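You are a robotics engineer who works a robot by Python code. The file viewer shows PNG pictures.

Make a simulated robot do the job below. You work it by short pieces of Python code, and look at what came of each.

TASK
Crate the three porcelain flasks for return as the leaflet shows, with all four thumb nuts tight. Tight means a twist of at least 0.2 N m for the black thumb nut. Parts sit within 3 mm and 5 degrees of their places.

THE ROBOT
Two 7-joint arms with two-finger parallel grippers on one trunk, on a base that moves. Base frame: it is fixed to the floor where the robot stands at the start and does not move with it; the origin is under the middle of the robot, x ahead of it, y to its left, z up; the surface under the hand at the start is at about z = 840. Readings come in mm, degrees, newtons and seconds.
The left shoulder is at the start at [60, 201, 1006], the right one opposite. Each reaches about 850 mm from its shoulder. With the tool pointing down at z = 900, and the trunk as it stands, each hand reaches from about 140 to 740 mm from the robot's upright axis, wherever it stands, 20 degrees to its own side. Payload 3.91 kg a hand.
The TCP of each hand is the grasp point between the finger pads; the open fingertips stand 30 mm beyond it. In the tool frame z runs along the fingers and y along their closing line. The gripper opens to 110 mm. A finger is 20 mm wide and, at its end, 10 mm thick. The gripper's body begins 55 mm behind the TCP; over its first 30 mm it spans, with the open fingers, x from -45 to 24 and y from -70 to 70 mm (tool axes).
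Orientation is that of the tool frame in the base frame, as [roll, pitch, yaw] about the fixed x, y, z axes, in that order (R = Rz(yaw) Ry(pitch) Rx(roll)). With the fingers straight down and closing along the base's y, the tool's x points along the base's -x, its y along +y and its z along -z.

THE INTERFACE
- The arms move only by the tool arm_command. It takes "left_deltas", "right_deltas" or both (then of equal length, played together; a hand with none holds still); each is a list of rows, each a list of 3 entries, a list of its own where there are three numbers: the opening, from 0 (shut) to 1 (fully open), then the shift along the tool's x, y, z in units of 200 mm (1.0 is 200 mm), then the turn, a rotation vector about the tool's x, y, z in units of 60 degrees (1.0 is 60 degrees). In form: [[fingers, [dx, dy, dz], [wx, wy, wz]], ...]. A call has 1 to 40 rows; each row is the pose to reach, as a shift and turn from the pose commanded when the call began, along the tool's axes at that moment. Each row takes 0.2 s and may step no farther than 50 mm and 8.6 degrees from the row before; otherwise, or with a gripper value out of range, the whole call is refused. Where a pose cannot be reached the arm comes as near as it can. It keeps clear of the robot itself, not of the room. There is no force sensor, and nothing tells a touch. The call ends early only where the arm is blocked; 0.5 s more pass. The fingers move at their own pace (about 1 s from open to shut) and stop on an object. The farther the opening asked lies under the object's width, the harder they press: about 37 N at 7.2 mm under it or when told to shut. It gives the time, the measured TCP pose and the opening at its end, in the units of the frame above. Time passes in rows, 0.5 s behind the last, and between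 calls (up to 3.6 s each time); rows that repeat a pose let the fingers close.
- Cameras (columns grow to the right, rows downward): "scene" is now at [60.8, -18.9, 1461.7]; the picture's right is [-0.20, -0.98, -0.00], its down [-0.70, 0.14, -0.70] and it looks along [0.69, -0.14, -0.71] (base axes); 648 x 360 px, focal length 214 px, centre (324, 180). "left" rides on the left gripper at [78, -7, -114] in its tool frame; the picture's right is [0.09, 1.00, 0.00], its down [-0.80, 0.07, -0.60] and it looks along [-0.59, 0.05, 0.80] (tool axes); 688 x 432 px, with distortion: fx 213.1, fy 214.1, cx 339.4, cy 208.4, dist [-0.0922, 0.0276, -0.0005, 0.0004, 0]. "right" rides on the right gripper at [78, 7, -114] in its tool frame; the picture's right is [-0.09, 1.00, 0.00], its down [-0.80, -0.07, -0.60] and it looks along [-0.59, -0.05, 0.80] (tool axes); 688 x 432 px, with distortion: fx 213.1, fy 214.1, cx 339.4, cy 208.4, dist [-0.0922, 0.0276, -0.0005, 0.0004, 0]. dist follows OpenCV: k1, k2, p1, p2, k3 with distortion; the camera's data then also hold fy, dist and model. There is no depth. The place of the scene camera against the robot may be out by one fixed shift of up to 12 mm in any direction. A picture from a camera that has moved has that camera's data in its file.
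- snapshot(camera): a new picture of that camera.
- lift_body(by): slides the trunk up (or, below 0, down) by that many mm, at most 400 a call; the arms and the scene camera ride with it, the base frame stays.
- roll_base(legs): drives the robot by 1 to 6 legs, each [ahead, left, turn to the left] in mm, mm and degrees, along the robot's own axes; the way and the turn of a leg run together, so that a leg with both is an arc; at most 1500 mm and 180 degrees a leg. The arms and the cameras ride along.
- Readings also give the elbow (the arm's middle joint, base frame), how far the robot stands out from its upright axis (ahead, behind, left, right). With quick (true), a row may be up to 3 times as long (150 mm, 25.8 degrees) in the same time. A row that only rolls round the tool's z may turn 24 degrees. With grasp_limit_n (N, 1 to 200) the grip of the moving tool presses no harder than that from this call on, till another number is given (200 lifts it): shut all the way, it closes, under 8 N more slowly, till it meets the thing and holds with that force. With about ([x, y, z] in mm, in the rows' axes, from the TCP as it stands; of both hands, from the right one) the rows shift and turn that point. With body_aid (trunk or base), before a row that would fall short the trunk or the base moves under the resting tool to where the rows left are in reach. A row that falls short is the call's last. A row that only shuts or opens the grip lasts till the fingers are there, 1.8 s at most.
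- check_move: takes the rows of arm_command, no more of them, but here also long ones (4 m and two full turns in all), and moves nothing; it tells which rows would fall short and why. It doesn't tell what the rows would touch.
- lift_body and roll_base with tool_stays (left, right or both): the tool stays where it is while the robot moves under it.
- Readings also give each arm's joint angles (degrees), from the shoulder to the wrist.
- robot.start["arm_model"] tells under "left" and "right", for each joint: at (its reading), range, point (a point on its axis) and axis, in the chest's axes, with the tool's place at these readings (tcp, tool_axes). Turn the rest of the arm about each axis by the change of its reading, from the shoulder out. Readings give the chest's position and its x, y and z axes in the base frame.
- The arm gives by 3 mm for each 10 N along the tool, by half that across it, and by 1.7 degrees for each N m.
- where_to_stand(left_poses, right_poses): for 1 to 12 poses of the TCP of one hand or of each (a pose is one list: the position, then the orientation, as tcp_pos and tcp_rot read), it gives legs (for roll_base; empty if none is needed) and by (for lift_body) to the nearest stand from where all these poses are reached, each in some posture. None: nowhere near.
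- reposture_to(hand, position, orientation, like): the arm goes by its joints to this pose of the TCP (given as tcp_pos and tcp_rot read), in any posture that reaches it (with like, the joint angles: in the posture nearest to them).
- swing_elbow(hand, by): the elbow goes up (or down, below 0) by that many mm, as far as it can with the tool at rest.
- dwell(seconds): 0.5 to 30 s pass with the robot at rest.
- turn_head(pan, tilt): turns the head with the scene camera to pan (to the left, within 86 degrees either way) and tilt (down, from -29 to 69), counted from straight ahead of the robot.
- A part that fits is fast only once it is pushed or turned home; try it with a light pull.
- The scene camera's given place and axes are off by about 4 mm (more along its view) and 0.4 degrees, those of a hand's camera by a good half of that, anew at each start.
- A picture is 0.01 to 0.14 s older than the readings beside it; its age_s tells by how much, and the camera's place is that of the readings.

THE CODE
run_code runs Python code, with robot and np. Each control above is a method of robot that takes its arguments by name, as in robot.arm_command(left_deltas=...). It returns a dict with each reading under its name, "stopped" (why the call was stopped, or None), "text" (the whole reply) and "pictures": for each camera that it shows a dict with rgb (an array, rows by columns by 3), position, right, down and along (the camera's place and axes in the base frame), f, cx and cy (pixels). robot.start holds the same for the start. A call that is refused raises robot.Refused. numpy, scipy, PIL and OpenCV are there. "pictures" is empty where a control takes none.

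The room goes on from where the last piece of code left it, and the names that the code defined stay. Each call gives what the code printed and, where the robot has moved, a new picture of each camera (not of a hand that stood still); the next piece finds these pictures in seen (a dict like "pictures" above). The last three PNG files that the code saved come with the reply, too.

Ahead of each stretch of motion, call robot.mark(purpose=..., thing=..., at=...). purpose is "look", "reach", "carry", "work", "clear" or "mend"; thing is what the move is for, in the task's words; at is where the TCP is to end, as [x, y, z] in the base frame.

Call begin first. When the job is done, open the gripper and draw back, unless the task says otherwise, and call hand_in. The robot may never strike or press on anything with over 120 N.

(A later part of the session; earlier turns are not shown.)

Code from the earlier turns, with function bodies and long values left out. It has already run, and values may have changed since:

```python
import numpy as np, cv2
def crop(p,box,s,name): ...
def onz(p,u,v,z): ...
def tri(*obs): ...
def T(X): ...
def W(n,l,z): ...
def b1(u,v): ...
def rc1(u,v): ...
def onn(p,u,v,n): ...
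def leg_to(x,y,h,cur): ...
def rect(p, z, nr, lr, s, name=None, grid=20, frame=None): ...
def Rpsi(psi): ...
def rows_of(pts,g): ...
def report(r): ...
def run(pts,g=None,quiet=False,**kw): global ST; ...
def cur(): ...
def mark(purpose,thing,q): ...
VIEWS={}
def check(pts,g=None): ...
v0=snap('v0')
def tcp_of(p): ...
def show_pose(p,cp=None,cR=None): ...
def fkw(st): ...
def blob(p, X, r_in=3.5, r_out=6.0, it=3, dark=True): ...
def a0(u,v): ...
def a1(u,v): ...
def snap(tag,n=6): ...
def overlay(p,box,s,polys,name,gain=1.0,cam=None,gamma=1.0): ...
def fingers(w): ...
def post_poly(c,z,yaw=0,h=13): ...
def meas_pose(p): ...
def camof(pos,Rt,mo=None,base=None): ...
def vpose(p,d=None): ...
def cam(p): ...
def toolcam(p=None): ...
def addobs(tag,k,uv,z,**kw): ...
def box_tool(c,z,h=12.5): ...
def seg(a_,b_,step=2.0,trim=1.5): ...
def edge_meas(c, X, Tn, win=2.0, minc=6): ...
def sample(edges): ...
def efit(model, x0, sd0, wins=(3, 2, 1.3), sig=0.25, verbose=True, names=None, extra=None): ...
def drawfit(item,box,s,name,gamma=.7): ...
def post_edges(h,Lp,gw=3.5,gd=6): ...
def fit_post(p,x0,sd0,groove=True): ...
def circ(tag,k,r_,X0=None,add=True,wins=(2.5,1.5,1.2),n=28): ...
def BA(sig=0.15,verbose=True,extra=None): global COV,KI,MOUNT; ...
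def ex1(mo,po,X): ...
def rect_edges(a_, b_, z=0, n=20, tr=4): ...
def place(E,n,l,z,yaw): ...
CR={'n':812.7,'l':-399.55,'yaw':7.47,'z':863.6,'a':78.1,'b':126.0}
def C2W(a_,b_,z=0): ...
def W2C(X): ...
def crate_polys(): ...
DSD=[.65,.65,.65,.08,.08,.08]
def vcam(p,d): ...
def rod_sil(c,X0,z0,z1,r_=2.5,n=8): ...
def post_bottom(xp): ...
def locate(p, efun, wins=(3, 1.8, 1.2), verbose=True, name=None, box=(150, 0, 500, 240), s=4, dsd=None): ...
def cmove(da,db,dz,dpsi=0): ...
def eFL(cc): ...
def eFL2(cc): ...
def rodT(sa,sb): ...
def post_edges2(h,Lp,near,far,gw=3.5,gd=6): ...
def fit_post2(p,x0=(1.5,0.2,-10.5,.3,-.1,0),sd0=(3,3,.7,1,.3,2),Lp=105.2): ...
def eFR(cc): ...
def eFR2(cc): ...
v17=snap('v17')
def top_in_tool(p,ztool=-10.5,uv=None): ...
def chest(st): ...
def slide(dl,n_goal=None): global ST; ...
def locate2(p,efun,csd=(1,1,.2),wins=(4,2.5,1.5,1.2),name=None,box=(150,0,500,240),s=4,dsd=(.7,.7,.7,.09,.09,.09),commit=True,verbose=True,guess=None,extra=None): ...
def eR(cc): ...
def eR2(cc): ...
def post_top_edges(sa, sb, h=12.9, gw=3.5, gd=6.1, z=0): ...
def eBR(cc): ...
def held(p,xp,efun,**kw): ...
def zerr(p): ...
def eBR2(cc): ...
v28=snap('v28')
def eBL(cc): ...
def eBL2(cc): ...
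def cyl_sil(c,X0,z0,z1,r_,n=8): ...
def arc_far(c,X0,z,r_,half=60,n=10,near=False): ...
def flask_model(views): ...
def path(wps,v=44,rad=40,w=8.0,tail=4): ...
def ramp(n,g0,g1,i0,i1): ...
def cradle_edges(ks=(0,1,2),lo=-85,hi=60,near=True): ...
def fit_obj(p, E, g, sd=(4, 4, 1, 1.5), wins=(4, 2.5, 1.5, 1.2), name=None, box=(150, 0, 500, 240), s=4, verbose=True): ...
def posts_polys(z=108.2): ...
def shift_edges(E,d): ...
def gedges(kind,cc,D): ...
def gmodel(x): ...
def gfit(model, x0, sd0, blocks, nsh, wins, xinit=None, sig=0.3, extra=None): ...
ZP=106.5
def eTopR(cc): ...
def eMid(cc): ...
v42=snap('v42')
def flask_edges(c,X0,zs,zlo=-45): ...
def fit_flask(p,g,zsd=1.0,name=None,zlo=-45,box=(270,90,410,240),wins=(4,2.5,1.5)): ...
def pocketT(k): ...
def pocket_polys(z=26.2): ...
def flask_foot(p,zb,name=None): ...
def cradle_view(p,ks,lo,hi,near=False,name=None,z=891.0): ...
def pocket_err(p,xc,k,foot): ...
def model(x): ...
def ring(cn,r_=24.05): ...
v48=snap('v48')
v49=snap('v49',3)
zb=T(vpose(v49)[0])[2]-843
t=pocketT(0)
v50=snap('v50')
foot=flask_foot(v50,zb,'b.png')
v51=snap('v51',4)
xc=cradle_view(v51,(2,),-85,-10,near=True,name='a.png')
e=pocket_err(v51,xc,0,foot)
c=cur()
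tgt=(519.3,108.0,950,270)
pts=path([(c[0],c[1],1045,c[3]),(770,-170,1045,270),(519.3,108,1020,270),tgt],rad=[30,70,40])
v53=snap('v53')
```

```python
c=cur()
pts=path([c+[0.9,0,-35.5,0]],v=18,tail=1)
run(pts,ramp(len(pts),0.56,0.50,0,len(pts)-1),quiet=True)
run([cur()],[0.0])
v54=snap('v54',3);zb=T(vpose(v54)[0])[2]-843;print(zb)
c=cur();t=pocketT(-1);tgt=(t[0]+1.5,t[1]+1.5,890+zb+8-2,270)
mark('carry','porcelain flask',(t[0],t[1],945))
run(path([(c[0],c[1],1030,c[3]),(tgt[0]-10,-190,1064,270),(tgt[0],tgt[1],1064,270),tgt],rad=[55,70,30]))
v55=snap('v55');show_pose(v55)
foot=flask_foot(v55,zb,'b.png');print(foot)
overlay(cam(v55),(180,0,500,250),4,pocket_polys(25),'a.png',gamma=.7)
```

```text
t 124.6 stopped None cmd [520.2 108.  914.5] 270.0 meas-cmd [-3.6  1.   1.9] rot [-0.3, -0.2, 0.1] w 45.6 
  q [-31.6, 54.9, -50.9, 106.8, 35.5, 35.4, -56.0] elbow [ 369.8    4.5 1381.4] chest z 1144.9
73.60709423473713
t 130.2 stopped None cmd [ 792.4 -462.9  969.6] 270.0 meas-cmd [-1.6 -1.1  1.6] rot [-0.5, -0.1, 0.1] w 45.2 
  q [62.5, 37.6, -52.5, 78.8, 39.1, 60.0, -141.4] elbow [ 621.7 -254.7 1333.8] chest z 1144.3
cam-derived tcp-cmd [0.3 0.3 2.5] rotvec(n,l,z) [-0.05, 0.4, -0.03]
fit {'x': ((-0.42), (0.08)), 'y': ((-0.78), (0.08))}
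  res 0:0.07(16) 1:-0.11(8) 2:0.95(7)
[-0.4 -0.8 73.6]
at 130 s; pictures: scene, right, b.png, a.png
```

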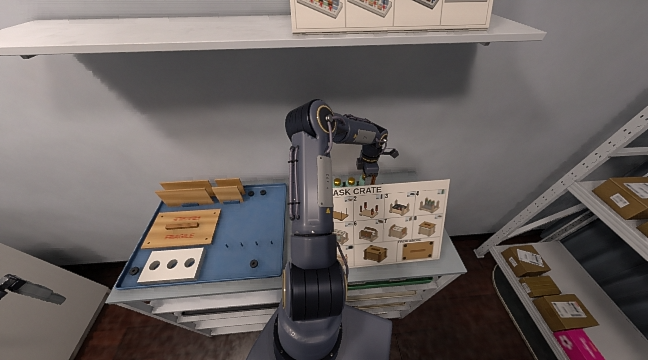

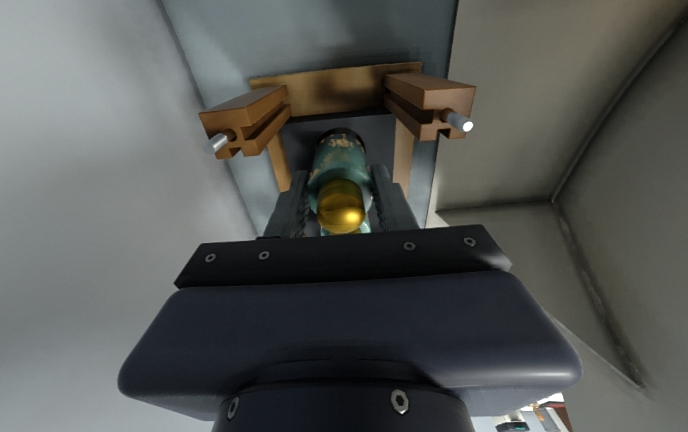

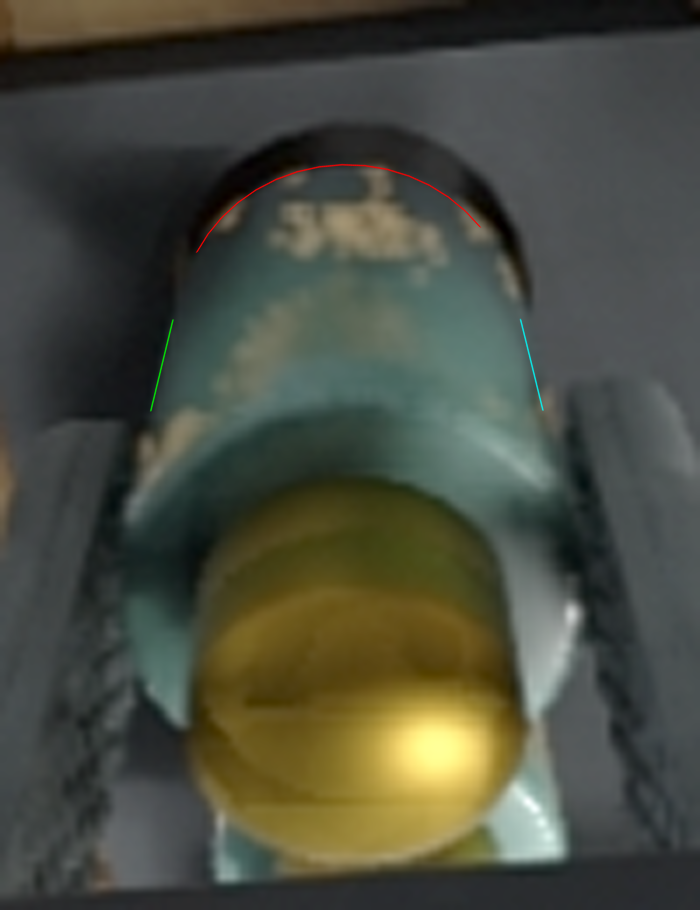

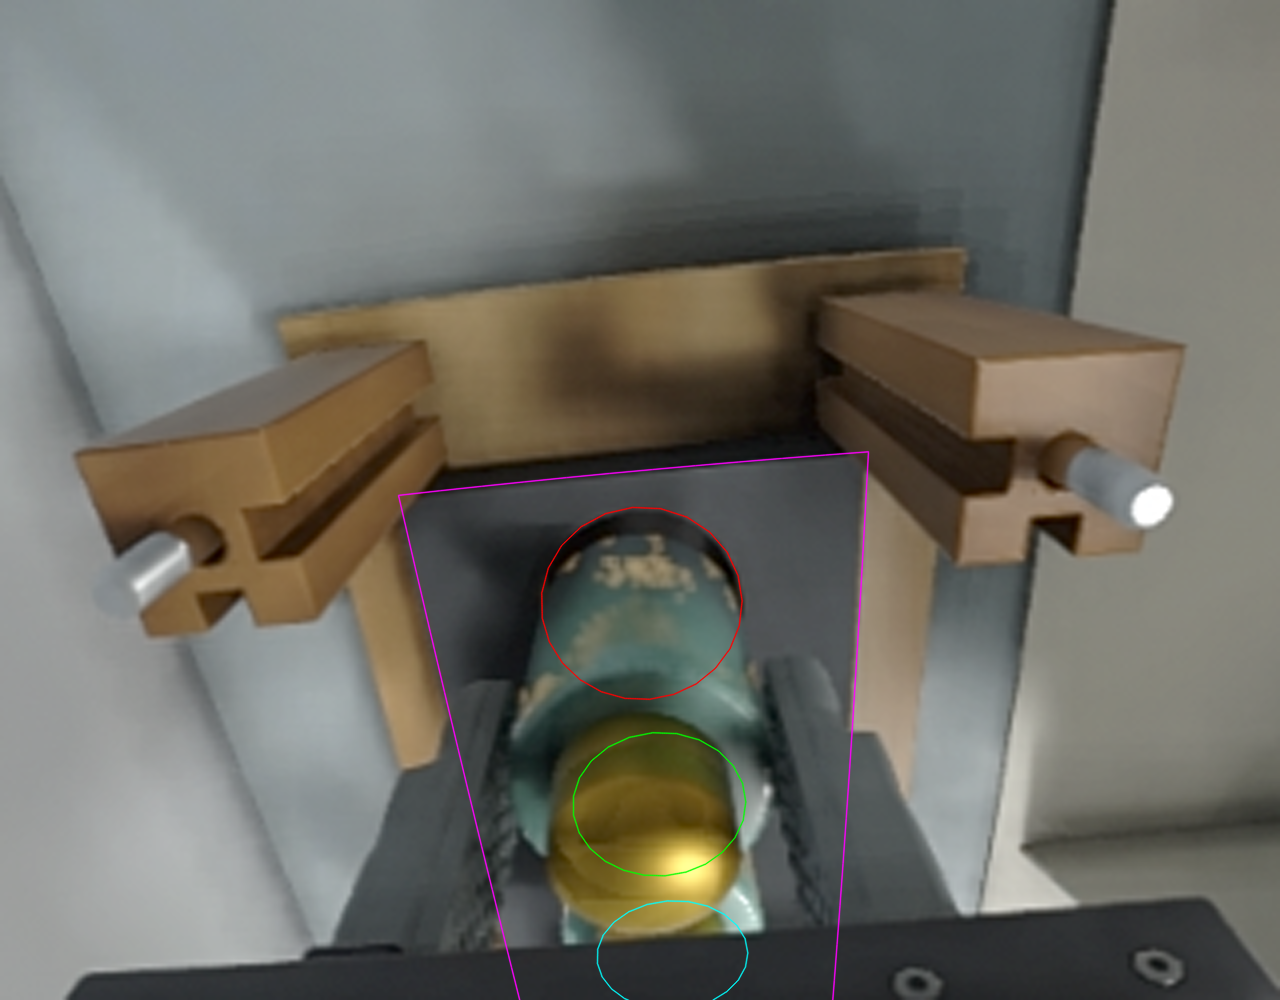

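```python
def cradle_right(p,name=None,arc=True):
    E=[('s',(52.1,-72,0),(52.1,-30,0),14),('s',(-52.1,-75,0),(-52.1,-40,0),14),('s',(-35,-89.7,0),(35,-89.7,0),20)]+([('c',(0,-57.87,0),24.05,210,330,16)] if arc else [])
    x,d,hy=fit_obj(p,E,np.r_[T(C2W(.3,0))[:2],890,CR['yaw']],sd=(3,3,.7,.15),name=name,box=(230,70,450,220),s=5,wins=(3,2,1.3));return x
xc=cradle_right(v55,'a.png');e=pocket_err(v55,xc,-1,foot)
if np.abs(e[:2]).max()<3.5:
    c=cur();run(path([c+[-e[0],-e[1],-4,0],c+[-e[0],-e[1],-e[2]-7.5,0]],v=8,rad=2,tail=1))
    v56=snap('v56',4);print('z lag',zerr(v56))
    xc=cradle_right(v56,'b.png',arc=False);e=pocket_err(v56,xc,-1,foot)
    if e[2]<-4.5:
        run(path([cur()+[-e[0]*.7,-e[1]*.7,-(18+e[2])-0.7,0]],v=6,tail=1),quiet=True)
        mark('clear','porcelain flask',cur()+[0,0,100,0])
        run([cur()],[0.54])
        v57=snap('v57',3);print('z lag',zerr(v57))
        x,d=fit_flask(v57,np.r_[T(vpose(v57)[0])[:2],941],zsd=3,zlo=-30)
```

```text
fit {'n': ((791.34), (0.11)), 'l': ((-406.19), (0.07)), 'z': ((890.92), (0.2)), 'yaw': ((-0.13), (0.1))}
  res 0:-0.04(14) 1:-0.00(14) 2:-0.01(20) 3:0.06(16)
obj-tcp (n,l,z) [-0.38, 57.14, -80.72] obj yaw -0.13 hand psi 270.03 tcp-cmd [-0.6 -0.4  2. ]
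foot - pocket [0.71, 1.05, 7.11]
t 131.4 stopped None cmd [ 791.7 -464.   955. ] 270.0 meas-cmd [-1.5  0.   1.7] rot [-0.5, -0.1, 0.1] w 45.2 
  q [63.5, 39.0, -51.3, 79.0, 40.1, 58.6, -142.1] elbow [ 626.7 -253.5 1327.7] chest z 1144.3
z lag 2.298208485524583
fit {'n': ((791.67), (0.13)), 'l': ((-405.65), (0.07)), 'z': ((890.53), (0.2)), 'yaw': ((0.09), (0.12))}
  res 0:0.01(13) 1:0.01(14) 2:0.01(20)
obj-tcp (n,l,z) [0.84, 58.51, -66.77] obj yaw 0.09 hand psi 270.08 tcp-cmd [-0.8 -0.2  2.3]
foot - pocket [-0.7, -0.27, -6.84]
t 133.2 stopped None cmd [ 792.1 -463.8  943.1] 270.0 meas-cmd [-3.3 -2.2  2.4] rot [-0.4, -0.1, 0.1] w 59.7 
  q [64.4, 40.1, -50.3, 79.0, 40.8, 57.4, -142.7] elbow [ 630.3 -257.5 1320.4] chest z 1144.3
z lag 3.1393240214522393
fit {'n': ((789.14), (0.05)), 'l': ((-465.53), (0.16)), 'zs': ((943.66), (0.23))}
  res 0:0.32(9) 1:-0.32(12) 2:-0.22(6) 3:0.48(5) 4:0.23(7) 5:0.07(7)
flask-tcp [0.0, 0.17, -2.62] tool [-0.17, -0.02, 2.62]
at 133 s; pictures: scene, right, a.png, b.png
```

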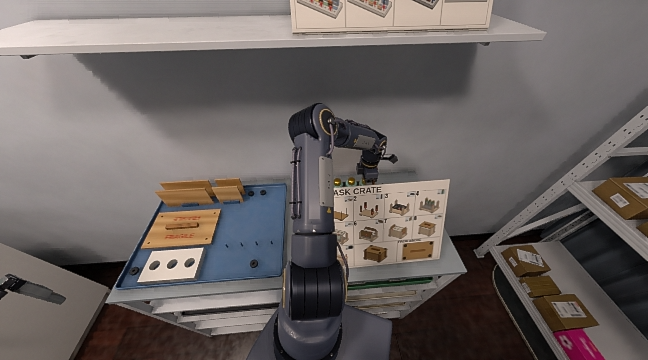

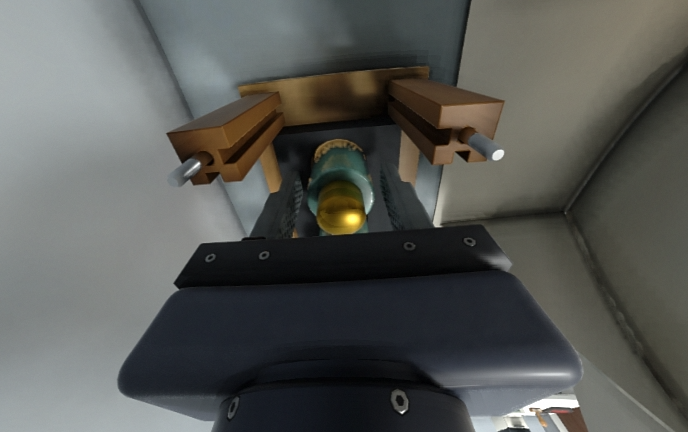

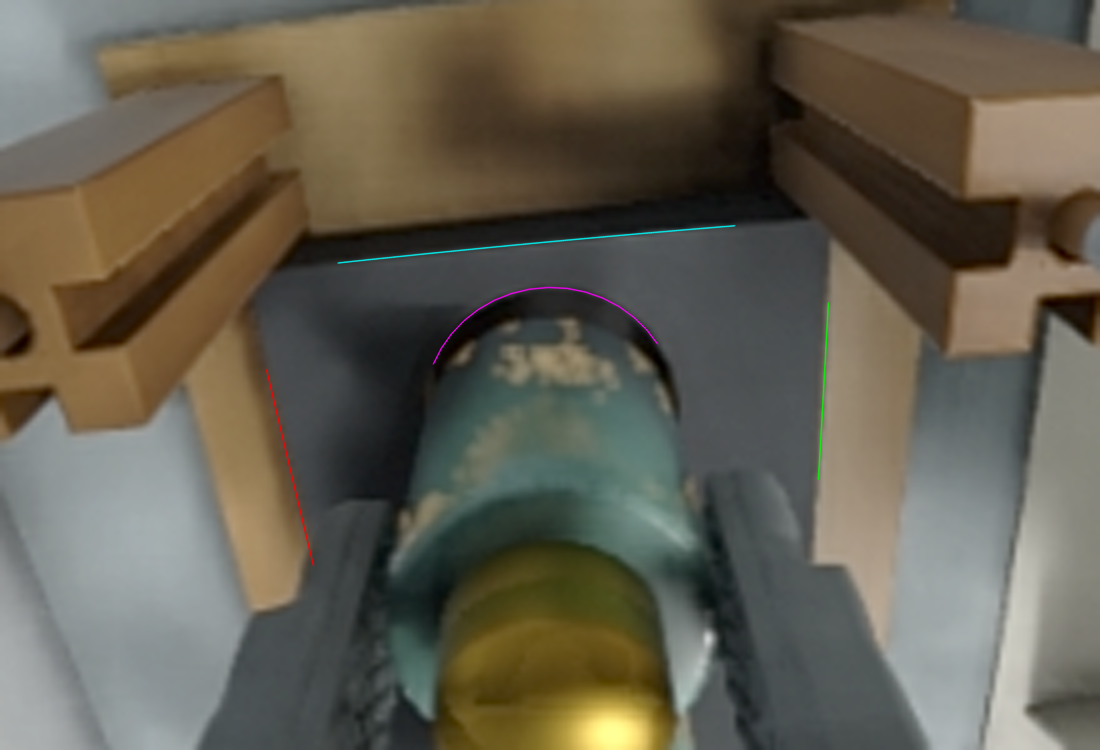

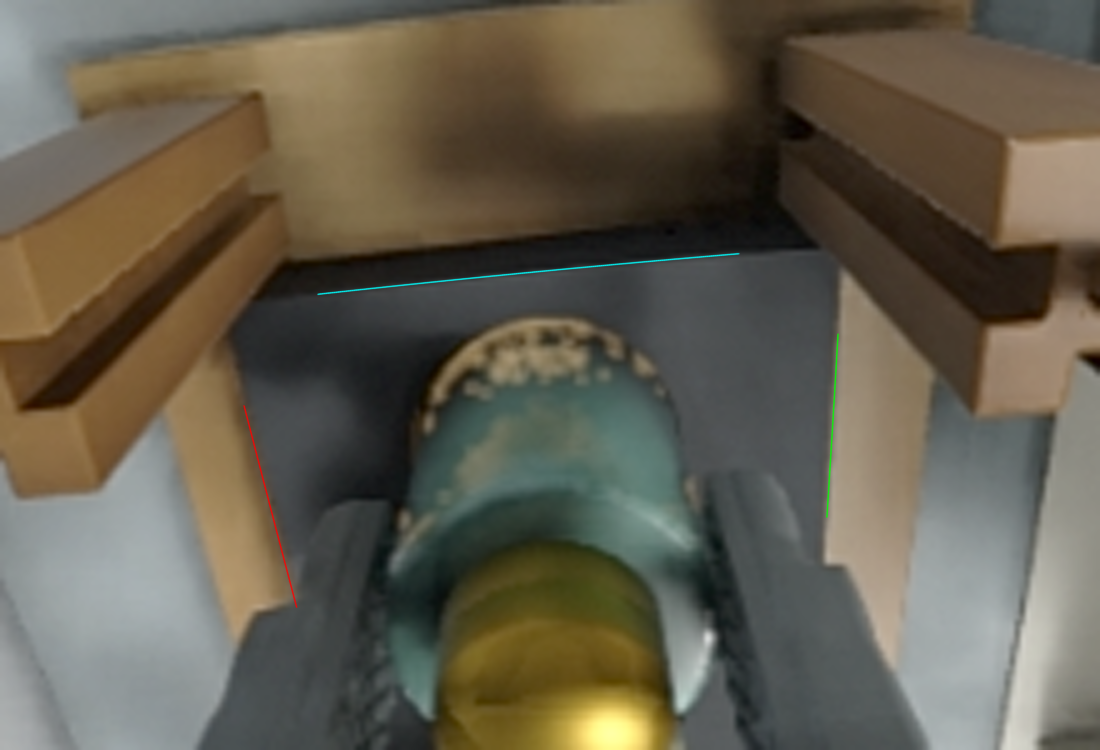

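```python
def model(x):
    out=[]
    a_,b_=x[4],x[5]
    sets=[(v0,[('s',(a_,-b_+4,0),(a_,b_-4,0),20),('s',(-a_,-b_+4,0),(-a_,-10,0),14),('s',(-a_+4,-b_,0),(a_-4,-b_,0),16),('s',(10,b_,0),(a_-4,b_,0),8)]+[('c',(0,k*x[6],0),x[7],0,360,20) for k in(-1,0)]),
          (v53,[('s',(-25,-b_,0),(-12,-b_,0),5),('s',(40,-b_,0),(a_-4,-b_,0),5),('s',(-a_+4,-b_,0),(-30,-b_,0),6),('s',(-a_,-b_+4,0),(-a_,-45,0),12),('c',(0,-x[6],0),x[7],0,360,24)]),
          (VIEWS['s0'],[('s',(a_,-b_+30,0),(a_,b_-4,0),14),('s',(-a_,-b_+4,0),(-a_,b_-4,0),14),('s',(-a_+4,b_,0),(a_-4,b_,0),10)]+[('c',(0,k*x[6],0),x[7],0,360,16) for k in(0,1)])]
    for i,(p,E) in enumerate(sets): out.append((vcam(p,x[8+6*i:14+6*i]),*place(E,x[0],x[1],x[3],x[2])))
    return out
g=onz(cam(v0),*a0(1074,833),872);g=T(g);print(g)
xw=efit(model,np.r_[g[0],g[1],0,872,52.1,89.7,57.87,16,np.zeros(18)],np.r_[3,3,1,5,1,1,.2,1,np.tile(DSD,3)],wins=(4,2.5,1.5),names='n l yaw z a b pitch r'.split()+list(range(18)),verbose=False)
print(np.round(xw[:8],2).tolist())
m=model(xw);drawfit(m[0],(360,110,450,215),7,'a.png');drawfit(m[1],(270,150,400,245),7,'b.png')
rect(cam(v0),948,(760,880),(30,400),4,'c.png')
print('rim',tri((cam(v53),382,100),(cam(v28),473,140))[0])
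```

```text
[532.1 246.4 872. ]
[532.58, 248.41, 0.19, 869.85, 52.26, 90.05, 58.01, 16.36]
rim [422.8 -77.  760.1]
at 133 s; pictures: a.png, b.png, c.png
```

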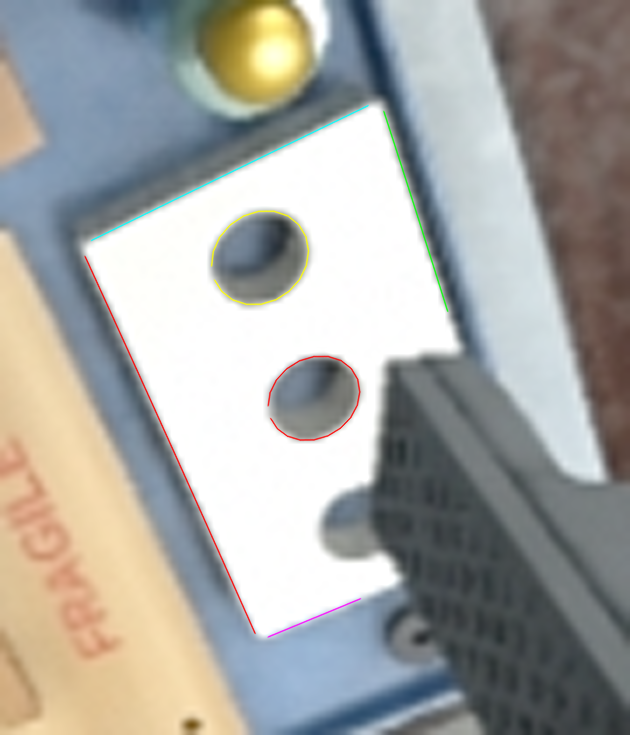

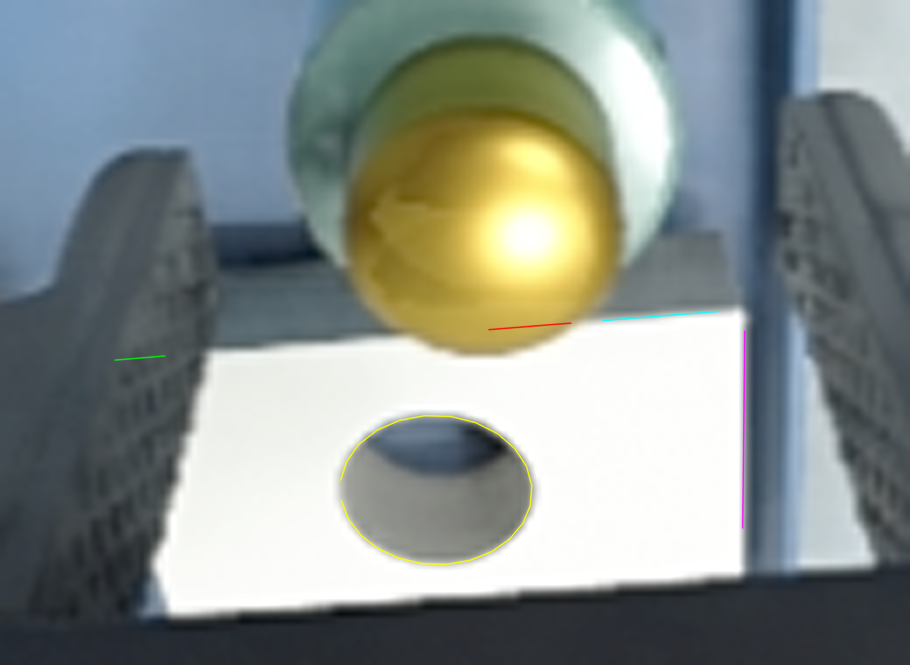

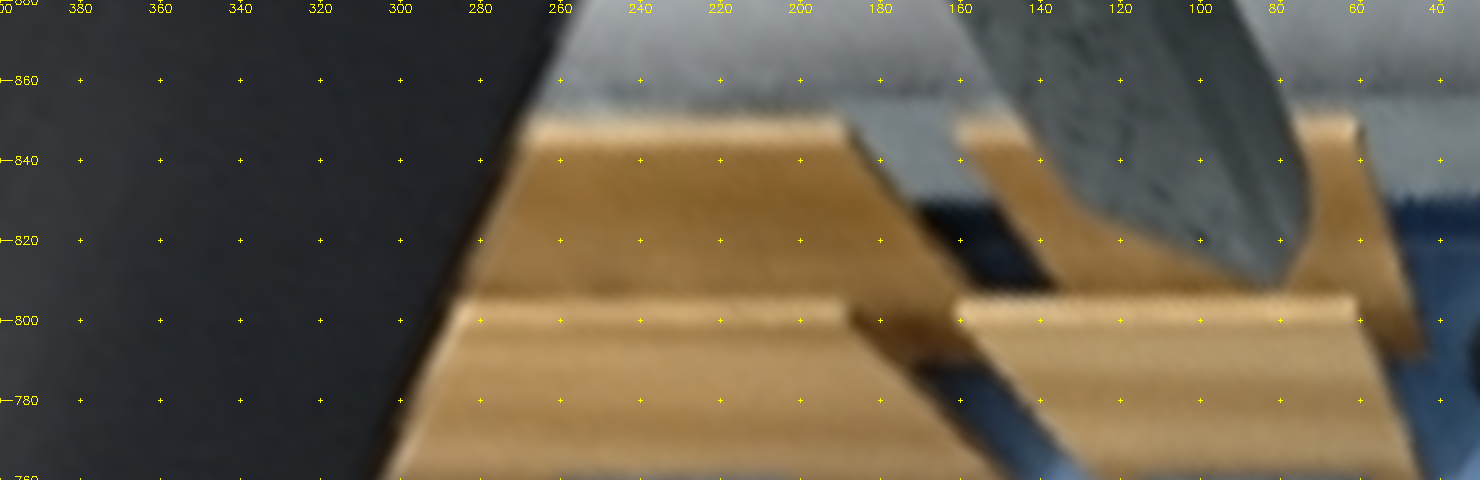

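```python
X,r_=tri((cam(v28),474,95),(cam(v42),678,146),(cam(v17),500,12));print(T(X),r_)
X,r_=tri((cam(v28),44,141),(cam(v42),300,98),(cam(v48),222,86));print(T(X),r_)
for z in (850,855,860): print(z,[T(onz(cam(v53),u,100,z))[0].round(1) for u in (379,384,387,389)])
crop(v53,(360,60,430,130),8,'a.png');crop(v28,(440,80,510,150),8,'b.png')
tgt=(535.8,248.0,912,270.2)
print(check([np.array(x) for x in [(792,-464,1045,270),(760,-150,1045,270),(536,248,1000,270),tgt,(536,248,885,270)]]))
```

```text
[ 474.2 -122.   856.4] [0.1, 0.1, 0.1]
[ 885.1 -119.7  854.5] [0.5, 0.6, 1.0]
850 [np.float64(475.4), np.float64(470.7), np.float64(467.9), np.float64(466.0)]
855 [np.float64(476.2), np.float64(471.6), np.float64(468.8), np.float64(467.0)]
860 [np.float64(477.0), np.float64(472.5), np.float64(469.8), np.float64(468.0)]
every row is in reach
at 133 s; pictures: scene, a.png, b.png
```

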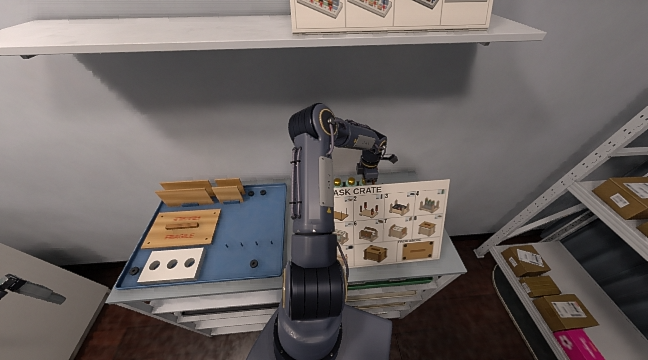

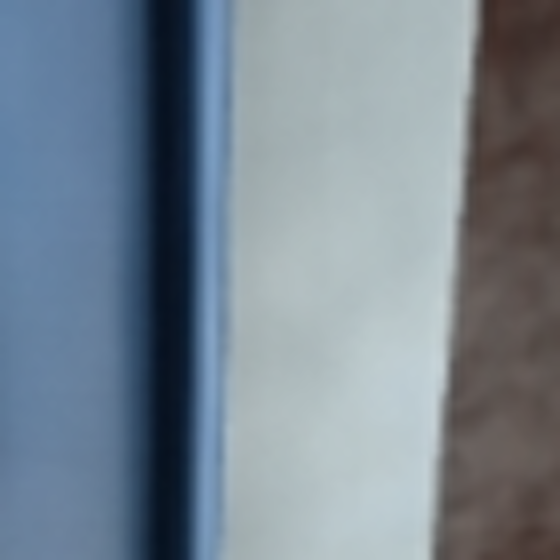

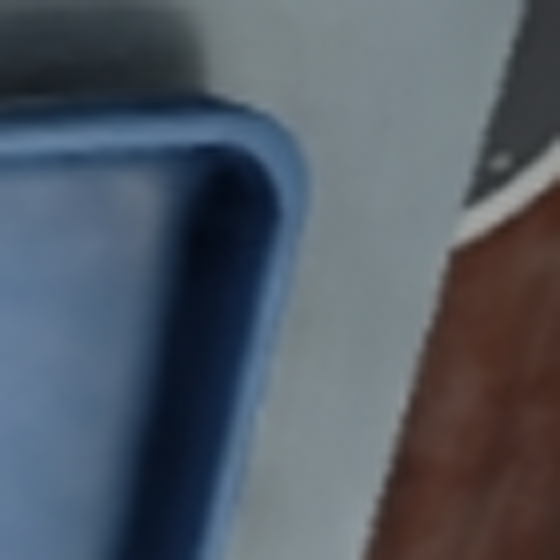

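```python
c=cur();tgt=(536.0,247.6,908,270.2)
mark('reach','white foam collar',(532.6,248.4,889))
pts=path([(c[0],c[1],1045,c[3]),(765,-170,1045,270),(536,247.6,1000,270.2),tgt],rad=[30,70,45])
run(pts,ramp(len(pts),0.54,1,8,14))
v58=snap('v58');show_pose(v58)
def collar_edges(ks=(1,2),lo=-85,hi=-25,near=True):
    a_,b_=52.2,89.9
    return [('s',(a_,lo,0),(a_,hi,0),20),('s',(-a_,lo,0),(-a_,hi,0),20)]+([('s',(-a_+4,-b_,0),(a_-4,-b_,0),20)] if near else [])+[('c',(0,(1-k)*57.9,0),16.3,0,360,24) for k in ks]
x,d,hy=fit_obj(v58,collar_edges(),[532.6,248.4,869.8,0.2],name='a.png',box=(200,0,480,240))
```

```text
t 139.0 stopped None cmd [536.  247.6 908. ] 270.2 meas-cmd [-4.  -0.7  4.7] rot [0.1, -0.1, 0.1] w 109.9 
  q [-27.3, 70.3, -52.3, 73.7, 35.6, 53.8, -43.1] elbow [ 359.1   58.2 1305.5] chest z 1144.5
cam-derived tcp-cmd [-2.7  0.5  3.6] rotvec(n,l,z) [-0.05, -0.04, 0.09]
fit {'n': ((532.15), (0.06)), 'l': ((250.19), (0.03)), 'z': ((868.82), (0.09)), 'yaw': ((0.19), (0.05))}
  res 0:0.11(20) 1:-0.09(20) 2:0.02(20) 3:-0.55(24) 4:-0.56(24)
obj-tcp (n,l,z) [-0.5, 2.71, -43.35] obj yaw 0.19 hand psi 270.3 tcp-cmd [-3.3 -0.1  4.2]
at 139 s; pictures: scene, right, a.png
```

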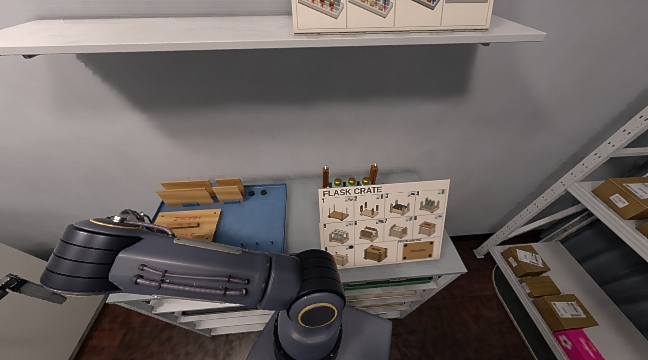

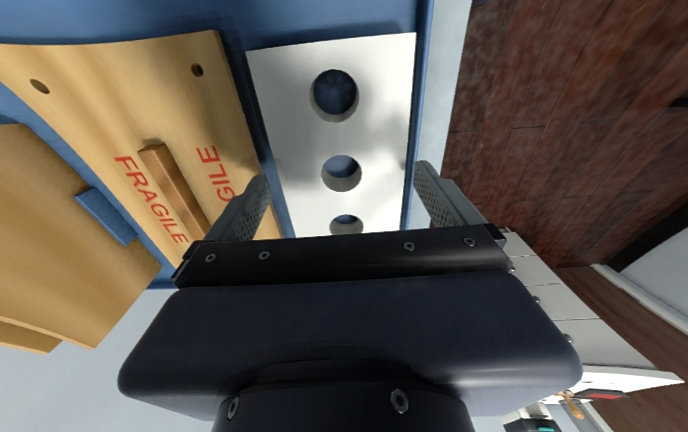

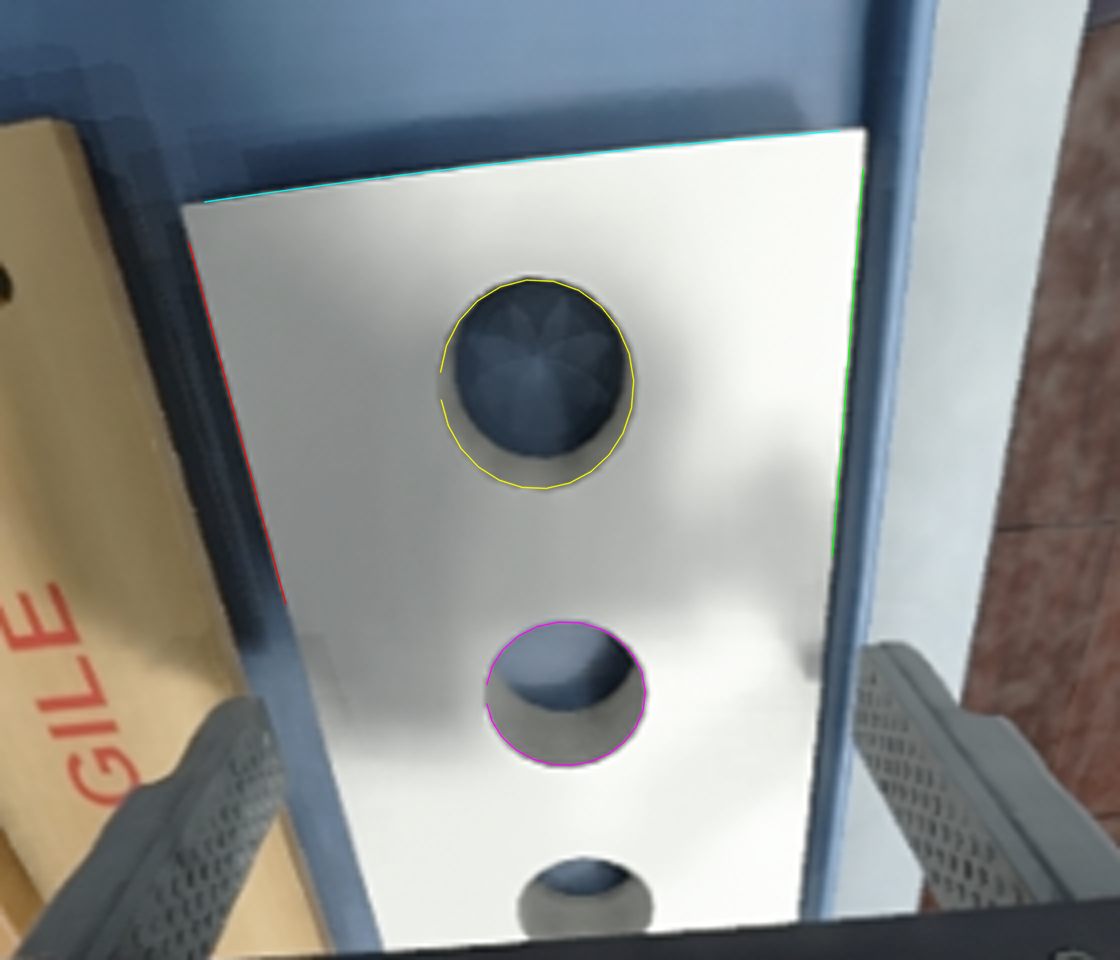

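```python
c=cur()
run(path([c+[-0.5,2.5,-5,-0.1],c+[-0.5,2.5,-22.5,-0.1]],v=12,rad=3,tail=1))
v59=snap('v59',3)
x,d,hy=fit_obj(v59,collar_edges(lo=-80),[532.2,250.2,868.8,0.2])
if abs(d[0])<2.5 and -22.5<d[2]<-16:
    run([cur()],[0.0],grasp_limit_n=20)
    v60=snap('v60')
    x,d,hy=fit_obj(v60,collar_edges(lo=-80),[532.2,250.2,868.8,0.2],name='a.png',box=(160,0,520,240),s=3)
```

```text
t 140.1 stopped None cmd [535.5 250.1 885.5] 270.1 meas-cmd [-4.5 -0.8  4. ] rot [-0.4, 0.0, 0.3] w 109.9 
  q [-25.4, 72.6, -50.6, 72.4, 36.2, 52.1, -43.2] elbow [ 368.    67.4 1285.8] chest z 1144.7
fit {'n': ((531.87), (0.05)), 'l': ((249.96), (0.03)), 'z': ((867.85), (0.07)), 'yaw': ((0.28), (0.04))}
  res 0:0.05(20) 1:-0.08(20) 2:0.04(20) 3:-0.60(19) 4:-0.81(22)
obj-tcp (n,l,z) [0.08, 0.21, -21.24] obj yaw 0.28 hand psi 270.38 tcp-cmd [-3.7 -0.4  3.6]
t 141.4 stopped None cmd [535.5 250.1 885.5] 270.1 meas-cmd [-3.9  0.5  2.8] rot [-0.9, -0.2, 0.1] w 103.0 
  q [-25.1, 72.6, -50.3, 72.0, 36.2, 52.7, -43.1] elbow [ 368.4   68.3 1288.3] chest z 1144.6
fit {'n': ((530.9), (0.05)), 'l': ((250.43), (0.03)), 'z': ((868.07), (0.07)), 'yaw': ((0.18), (0.04))}
  res 0:0.07(20) 1:-0.07(20) 2:0.01(20) 3:-0.60(24) 4:-0.82(22)
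obj-tcp (n,l,z) [-0.13, 0.07, -20.4] obj yaw 0.18 hand psi 270.24 tcp-cmd [-4.5  0.3  3. ]
at 141 s; pictures: scene, right, a.png
```

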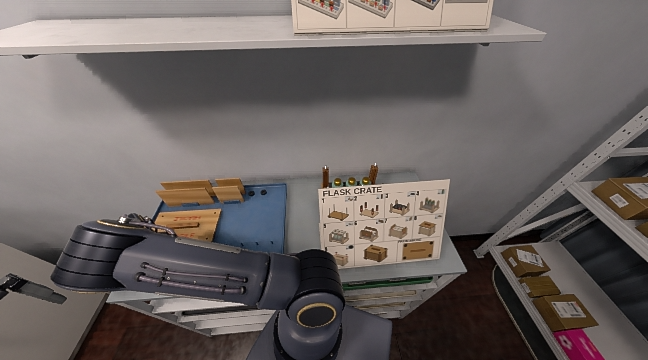

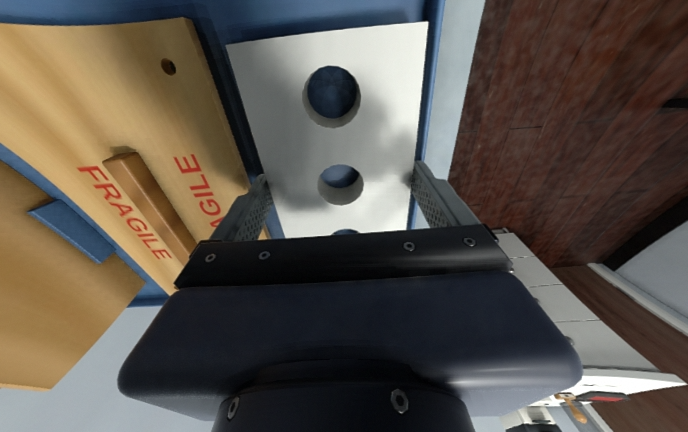

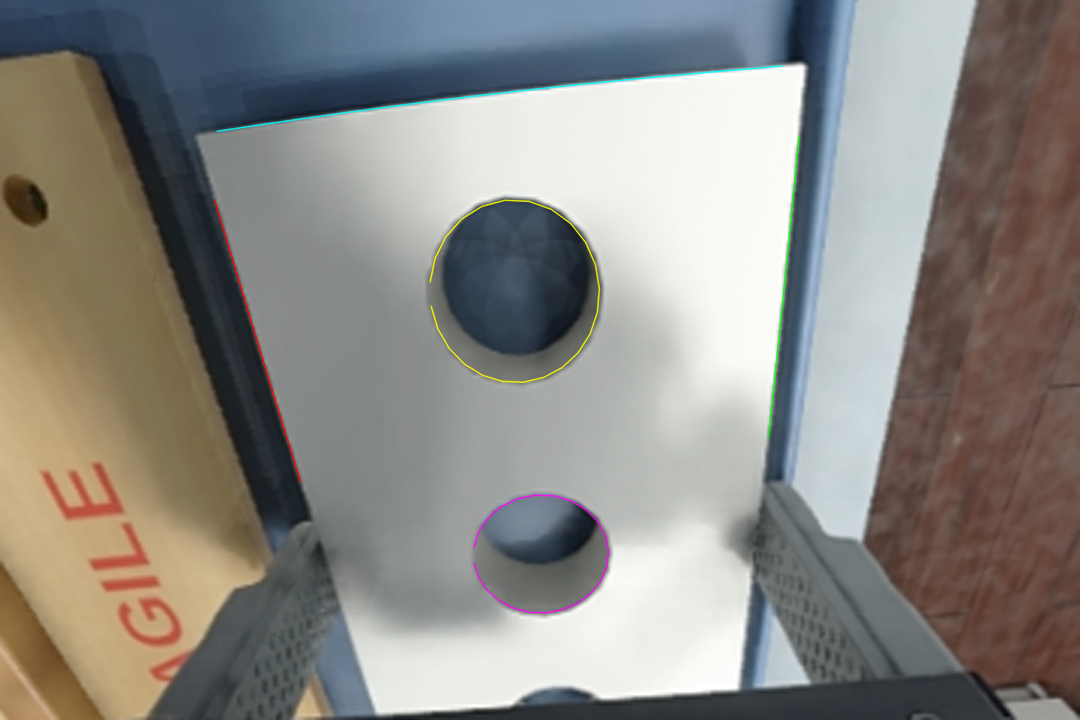

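```python
c=cur();tgt=(793.4,-406.2,1021,269.9)
mark('carry','white foam collar',(791,-406.3,987))
run(path([(c[0],c[1],1000,c[3]),(775,-150,1064,270),(tgt[0],tgt[1],1062,269.9),tgt],rad=[50,70,16],v=40))
v61=snap('v61');show_pose(v61)
overlay(cam(v61),(140,0,540,240),3,crate_polys()[:1]+posts_polys(ZP),'a.png',gamma=.9)
```

```text
t 147.4 stopped None cmd [ 793.4 -406.2 1021. ] 269.9 meas-cmd [-2.3 -1.9  3.5] rot [-0.3, -0.3, 0.0] w 102.8 
  q [49.1, 29.7, -57.9, 83.1, 31.7, 61.9, -132.2] elbow [ 585.4 -222.4 1377.1] chest z 1145.1
cam-derived tcp-cmd [-1.8 -1.2  2.8] rotvec(n,l,z) [-0.11, 0.2, -0.0]
at 147 s; pictures: scene, right, a.png
```

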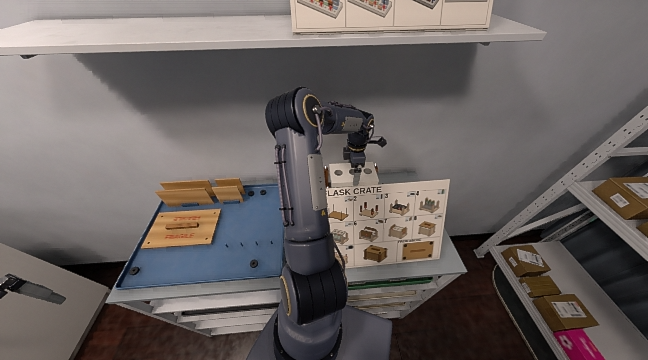

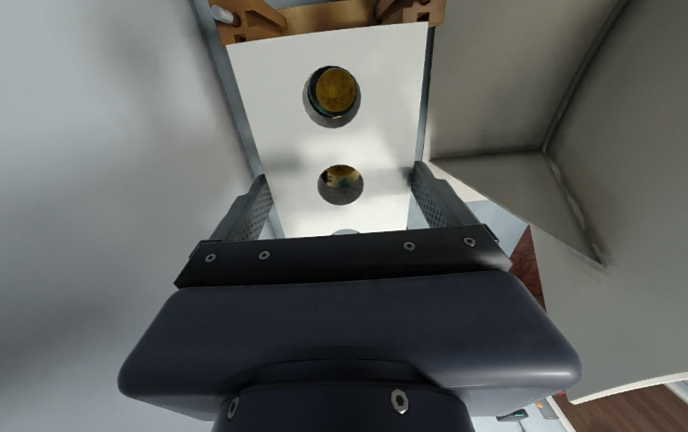

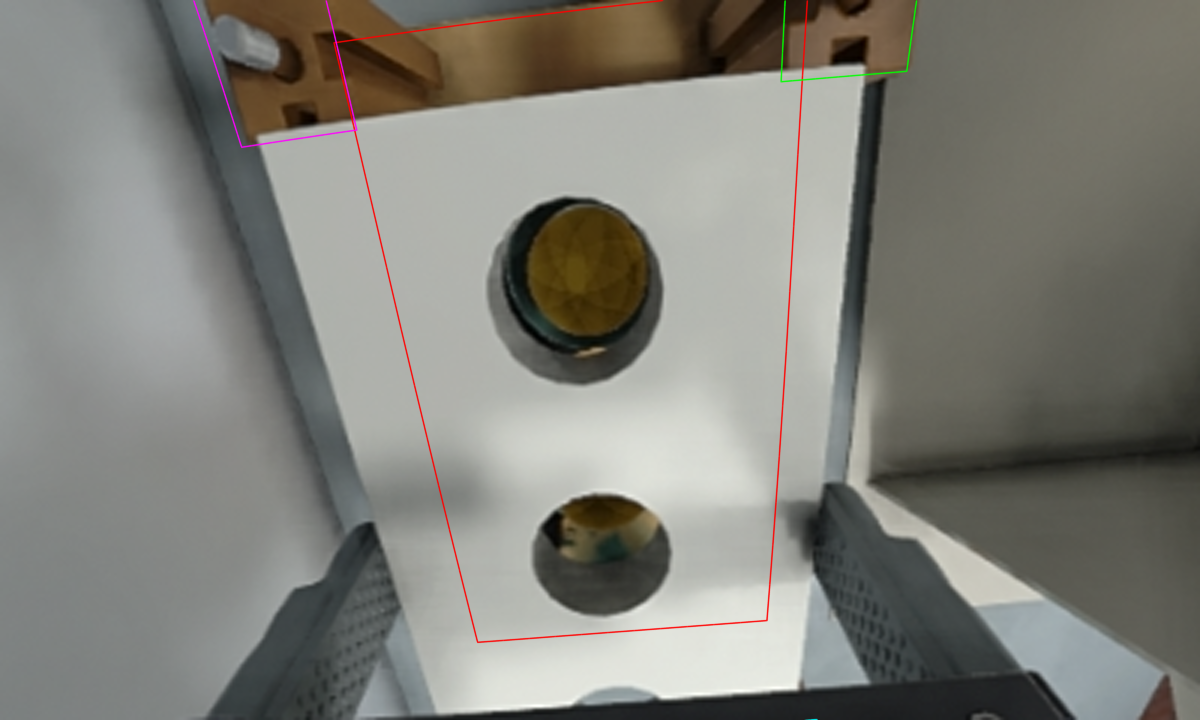

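```python
def collar_state(p,zrel=-20.4):
    p_,R__=locate2(p,eTopR,csd=(3,3,.1),guess=[789.8,-405.5,-0.15],wins=(4,2.5,1.5,1.2),commit=False,verbose=True)
    x,d,hy=fit_obj(p,collar_edges(lo=-80),np.r_[T(p_)+[0,0,zrel],0],verbose=False)
    c=cam(p)
    def model(y): return [(c,*sample([('c',W(y[0],y[1],961.5),y[2],0,360,30)]))]
    y=efit(model,[x[0]-1.5,x[1]-57.9,14.5],[3,3,.5],wins=(3,2,1.3),names='n l r'.split());drawfit(model(y)[0],(290,55,380,135),8,'b.png')
    print('collar',np.round(x,2).tolist(),'cap - hole',np.round([y[0]-x[0]-57.9*np.sin(np.radians(x[3])),y[1]-x[1]+57.9],2).tolist());return x,y
x,y=collar_state(v61)
```

```text
fit {'n': ((789.3), (0.72)), 'l': ((-406.1), (0.69)), 'yaw': ((-0.12), (0.08)), 'dx': ((0.03), (0.68)), 'dy': ((0.02), (0.68)), 'dz': ((2.15), (0.17)), 'rx': ((0.56), (0.06)), 'ry': ((-0.1), (0.14)), 'rz': ((-0.03), (0.07))}
  res 0:-0.14(5) 1:-0.12(3) 2:0.17(4) 3:0.06(4) 4:0.33(8) 5:-0.06(4) 6:-0.07(5) 7:0.01(7)
obj-tcp (n,l,z) [0.23, 0.28, -21.18] obj yaw -0.16 hand psi 269.87 tcp-cmd [-2.  -1.5  5.3]
fit {'n': ((788.83), (0.07)), 'l': ((-463.94), (0.08)), 'r': ((15.53), (0.05))}
  res 0:-0.01(30)
collar [791.6, -407.45, 1005.14, -0.16] cap - hole [-2.6, 1.41]
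at 147 s; pictures: b.png
```

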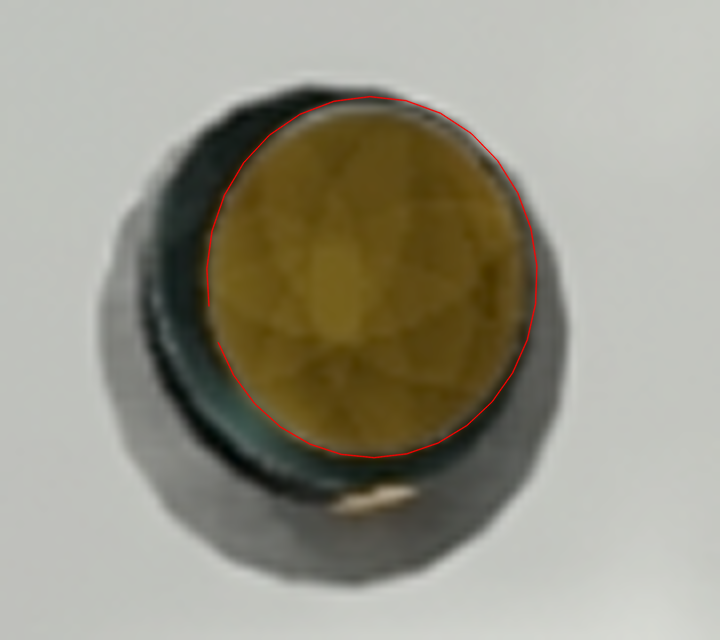

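```python
c=cur();run(path([c+[-2.0,1.2,-3,0],c+[-2.0,1.2,-13,0]],v=7,rad=2,tail=1))
v62=snap('v62');print('z lag',zerr(v62))
def collar_state2(p,zrel=-20.8):
    p_,R__=vpose(p)
    x,d,hy=fit_obj(p,collar_edges(lo=-80),np.r_[T(p_)+[0,0,zrel],0],verbose=False)
    c=cam(p)
    def model(y): return [(c,*sample([('c',W(y[0],y[1],961.5),y[2],0,360,30)]))]
    y=efit(model,[x[0],x[1]-57.9,14.6],[3,3,.3],wins=(2.5,1.8,1.3),names='n l r'.split());drawfit(model(y)[0],(200,0,480,200),4,'b.png',gamma=.9)
    print('collar',np.round(x,2).tolist(),'cap - hole',np.round([y[0]-x[0]-57.9*np.sin(np.radians(x[3])),y[1]-x[1]+57.9],2).tolist());return x,y
x,y=collar_state2(v62)
```

```text
t 148.5 stopped None cmd [ 791.4 -405.  1008. ] 269.9 meas-cmd [-2.5 -1.1  2.8] rot [-0.3, -0.3, 0.1] w 102.8 
  q [49.6, 30.5, -56.9, 84.5, 32.5, 59.9, -132.9] elbow [ 589.6 -220.  1373.3] chest z 1145.1
z lag 2.883620732438544
obj-tcp (n,l,z) [0.22, 0.04, -20.6] obj yaw -0.04 hand psi 269.98 tcp-cmd [-2.3 -0.7  2.9]
fit {'n': ((790.48), (0.08)), 'l': ((-464.31), (0.08)), 'r': ((15.6), (0.05))}
  res 0:-0.03(30)
collar [789.3, -405.67, 990.28, -0.04] cap - hole [1.22, -0.73]
at 149 s; pictures: scene, right, b.png
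```

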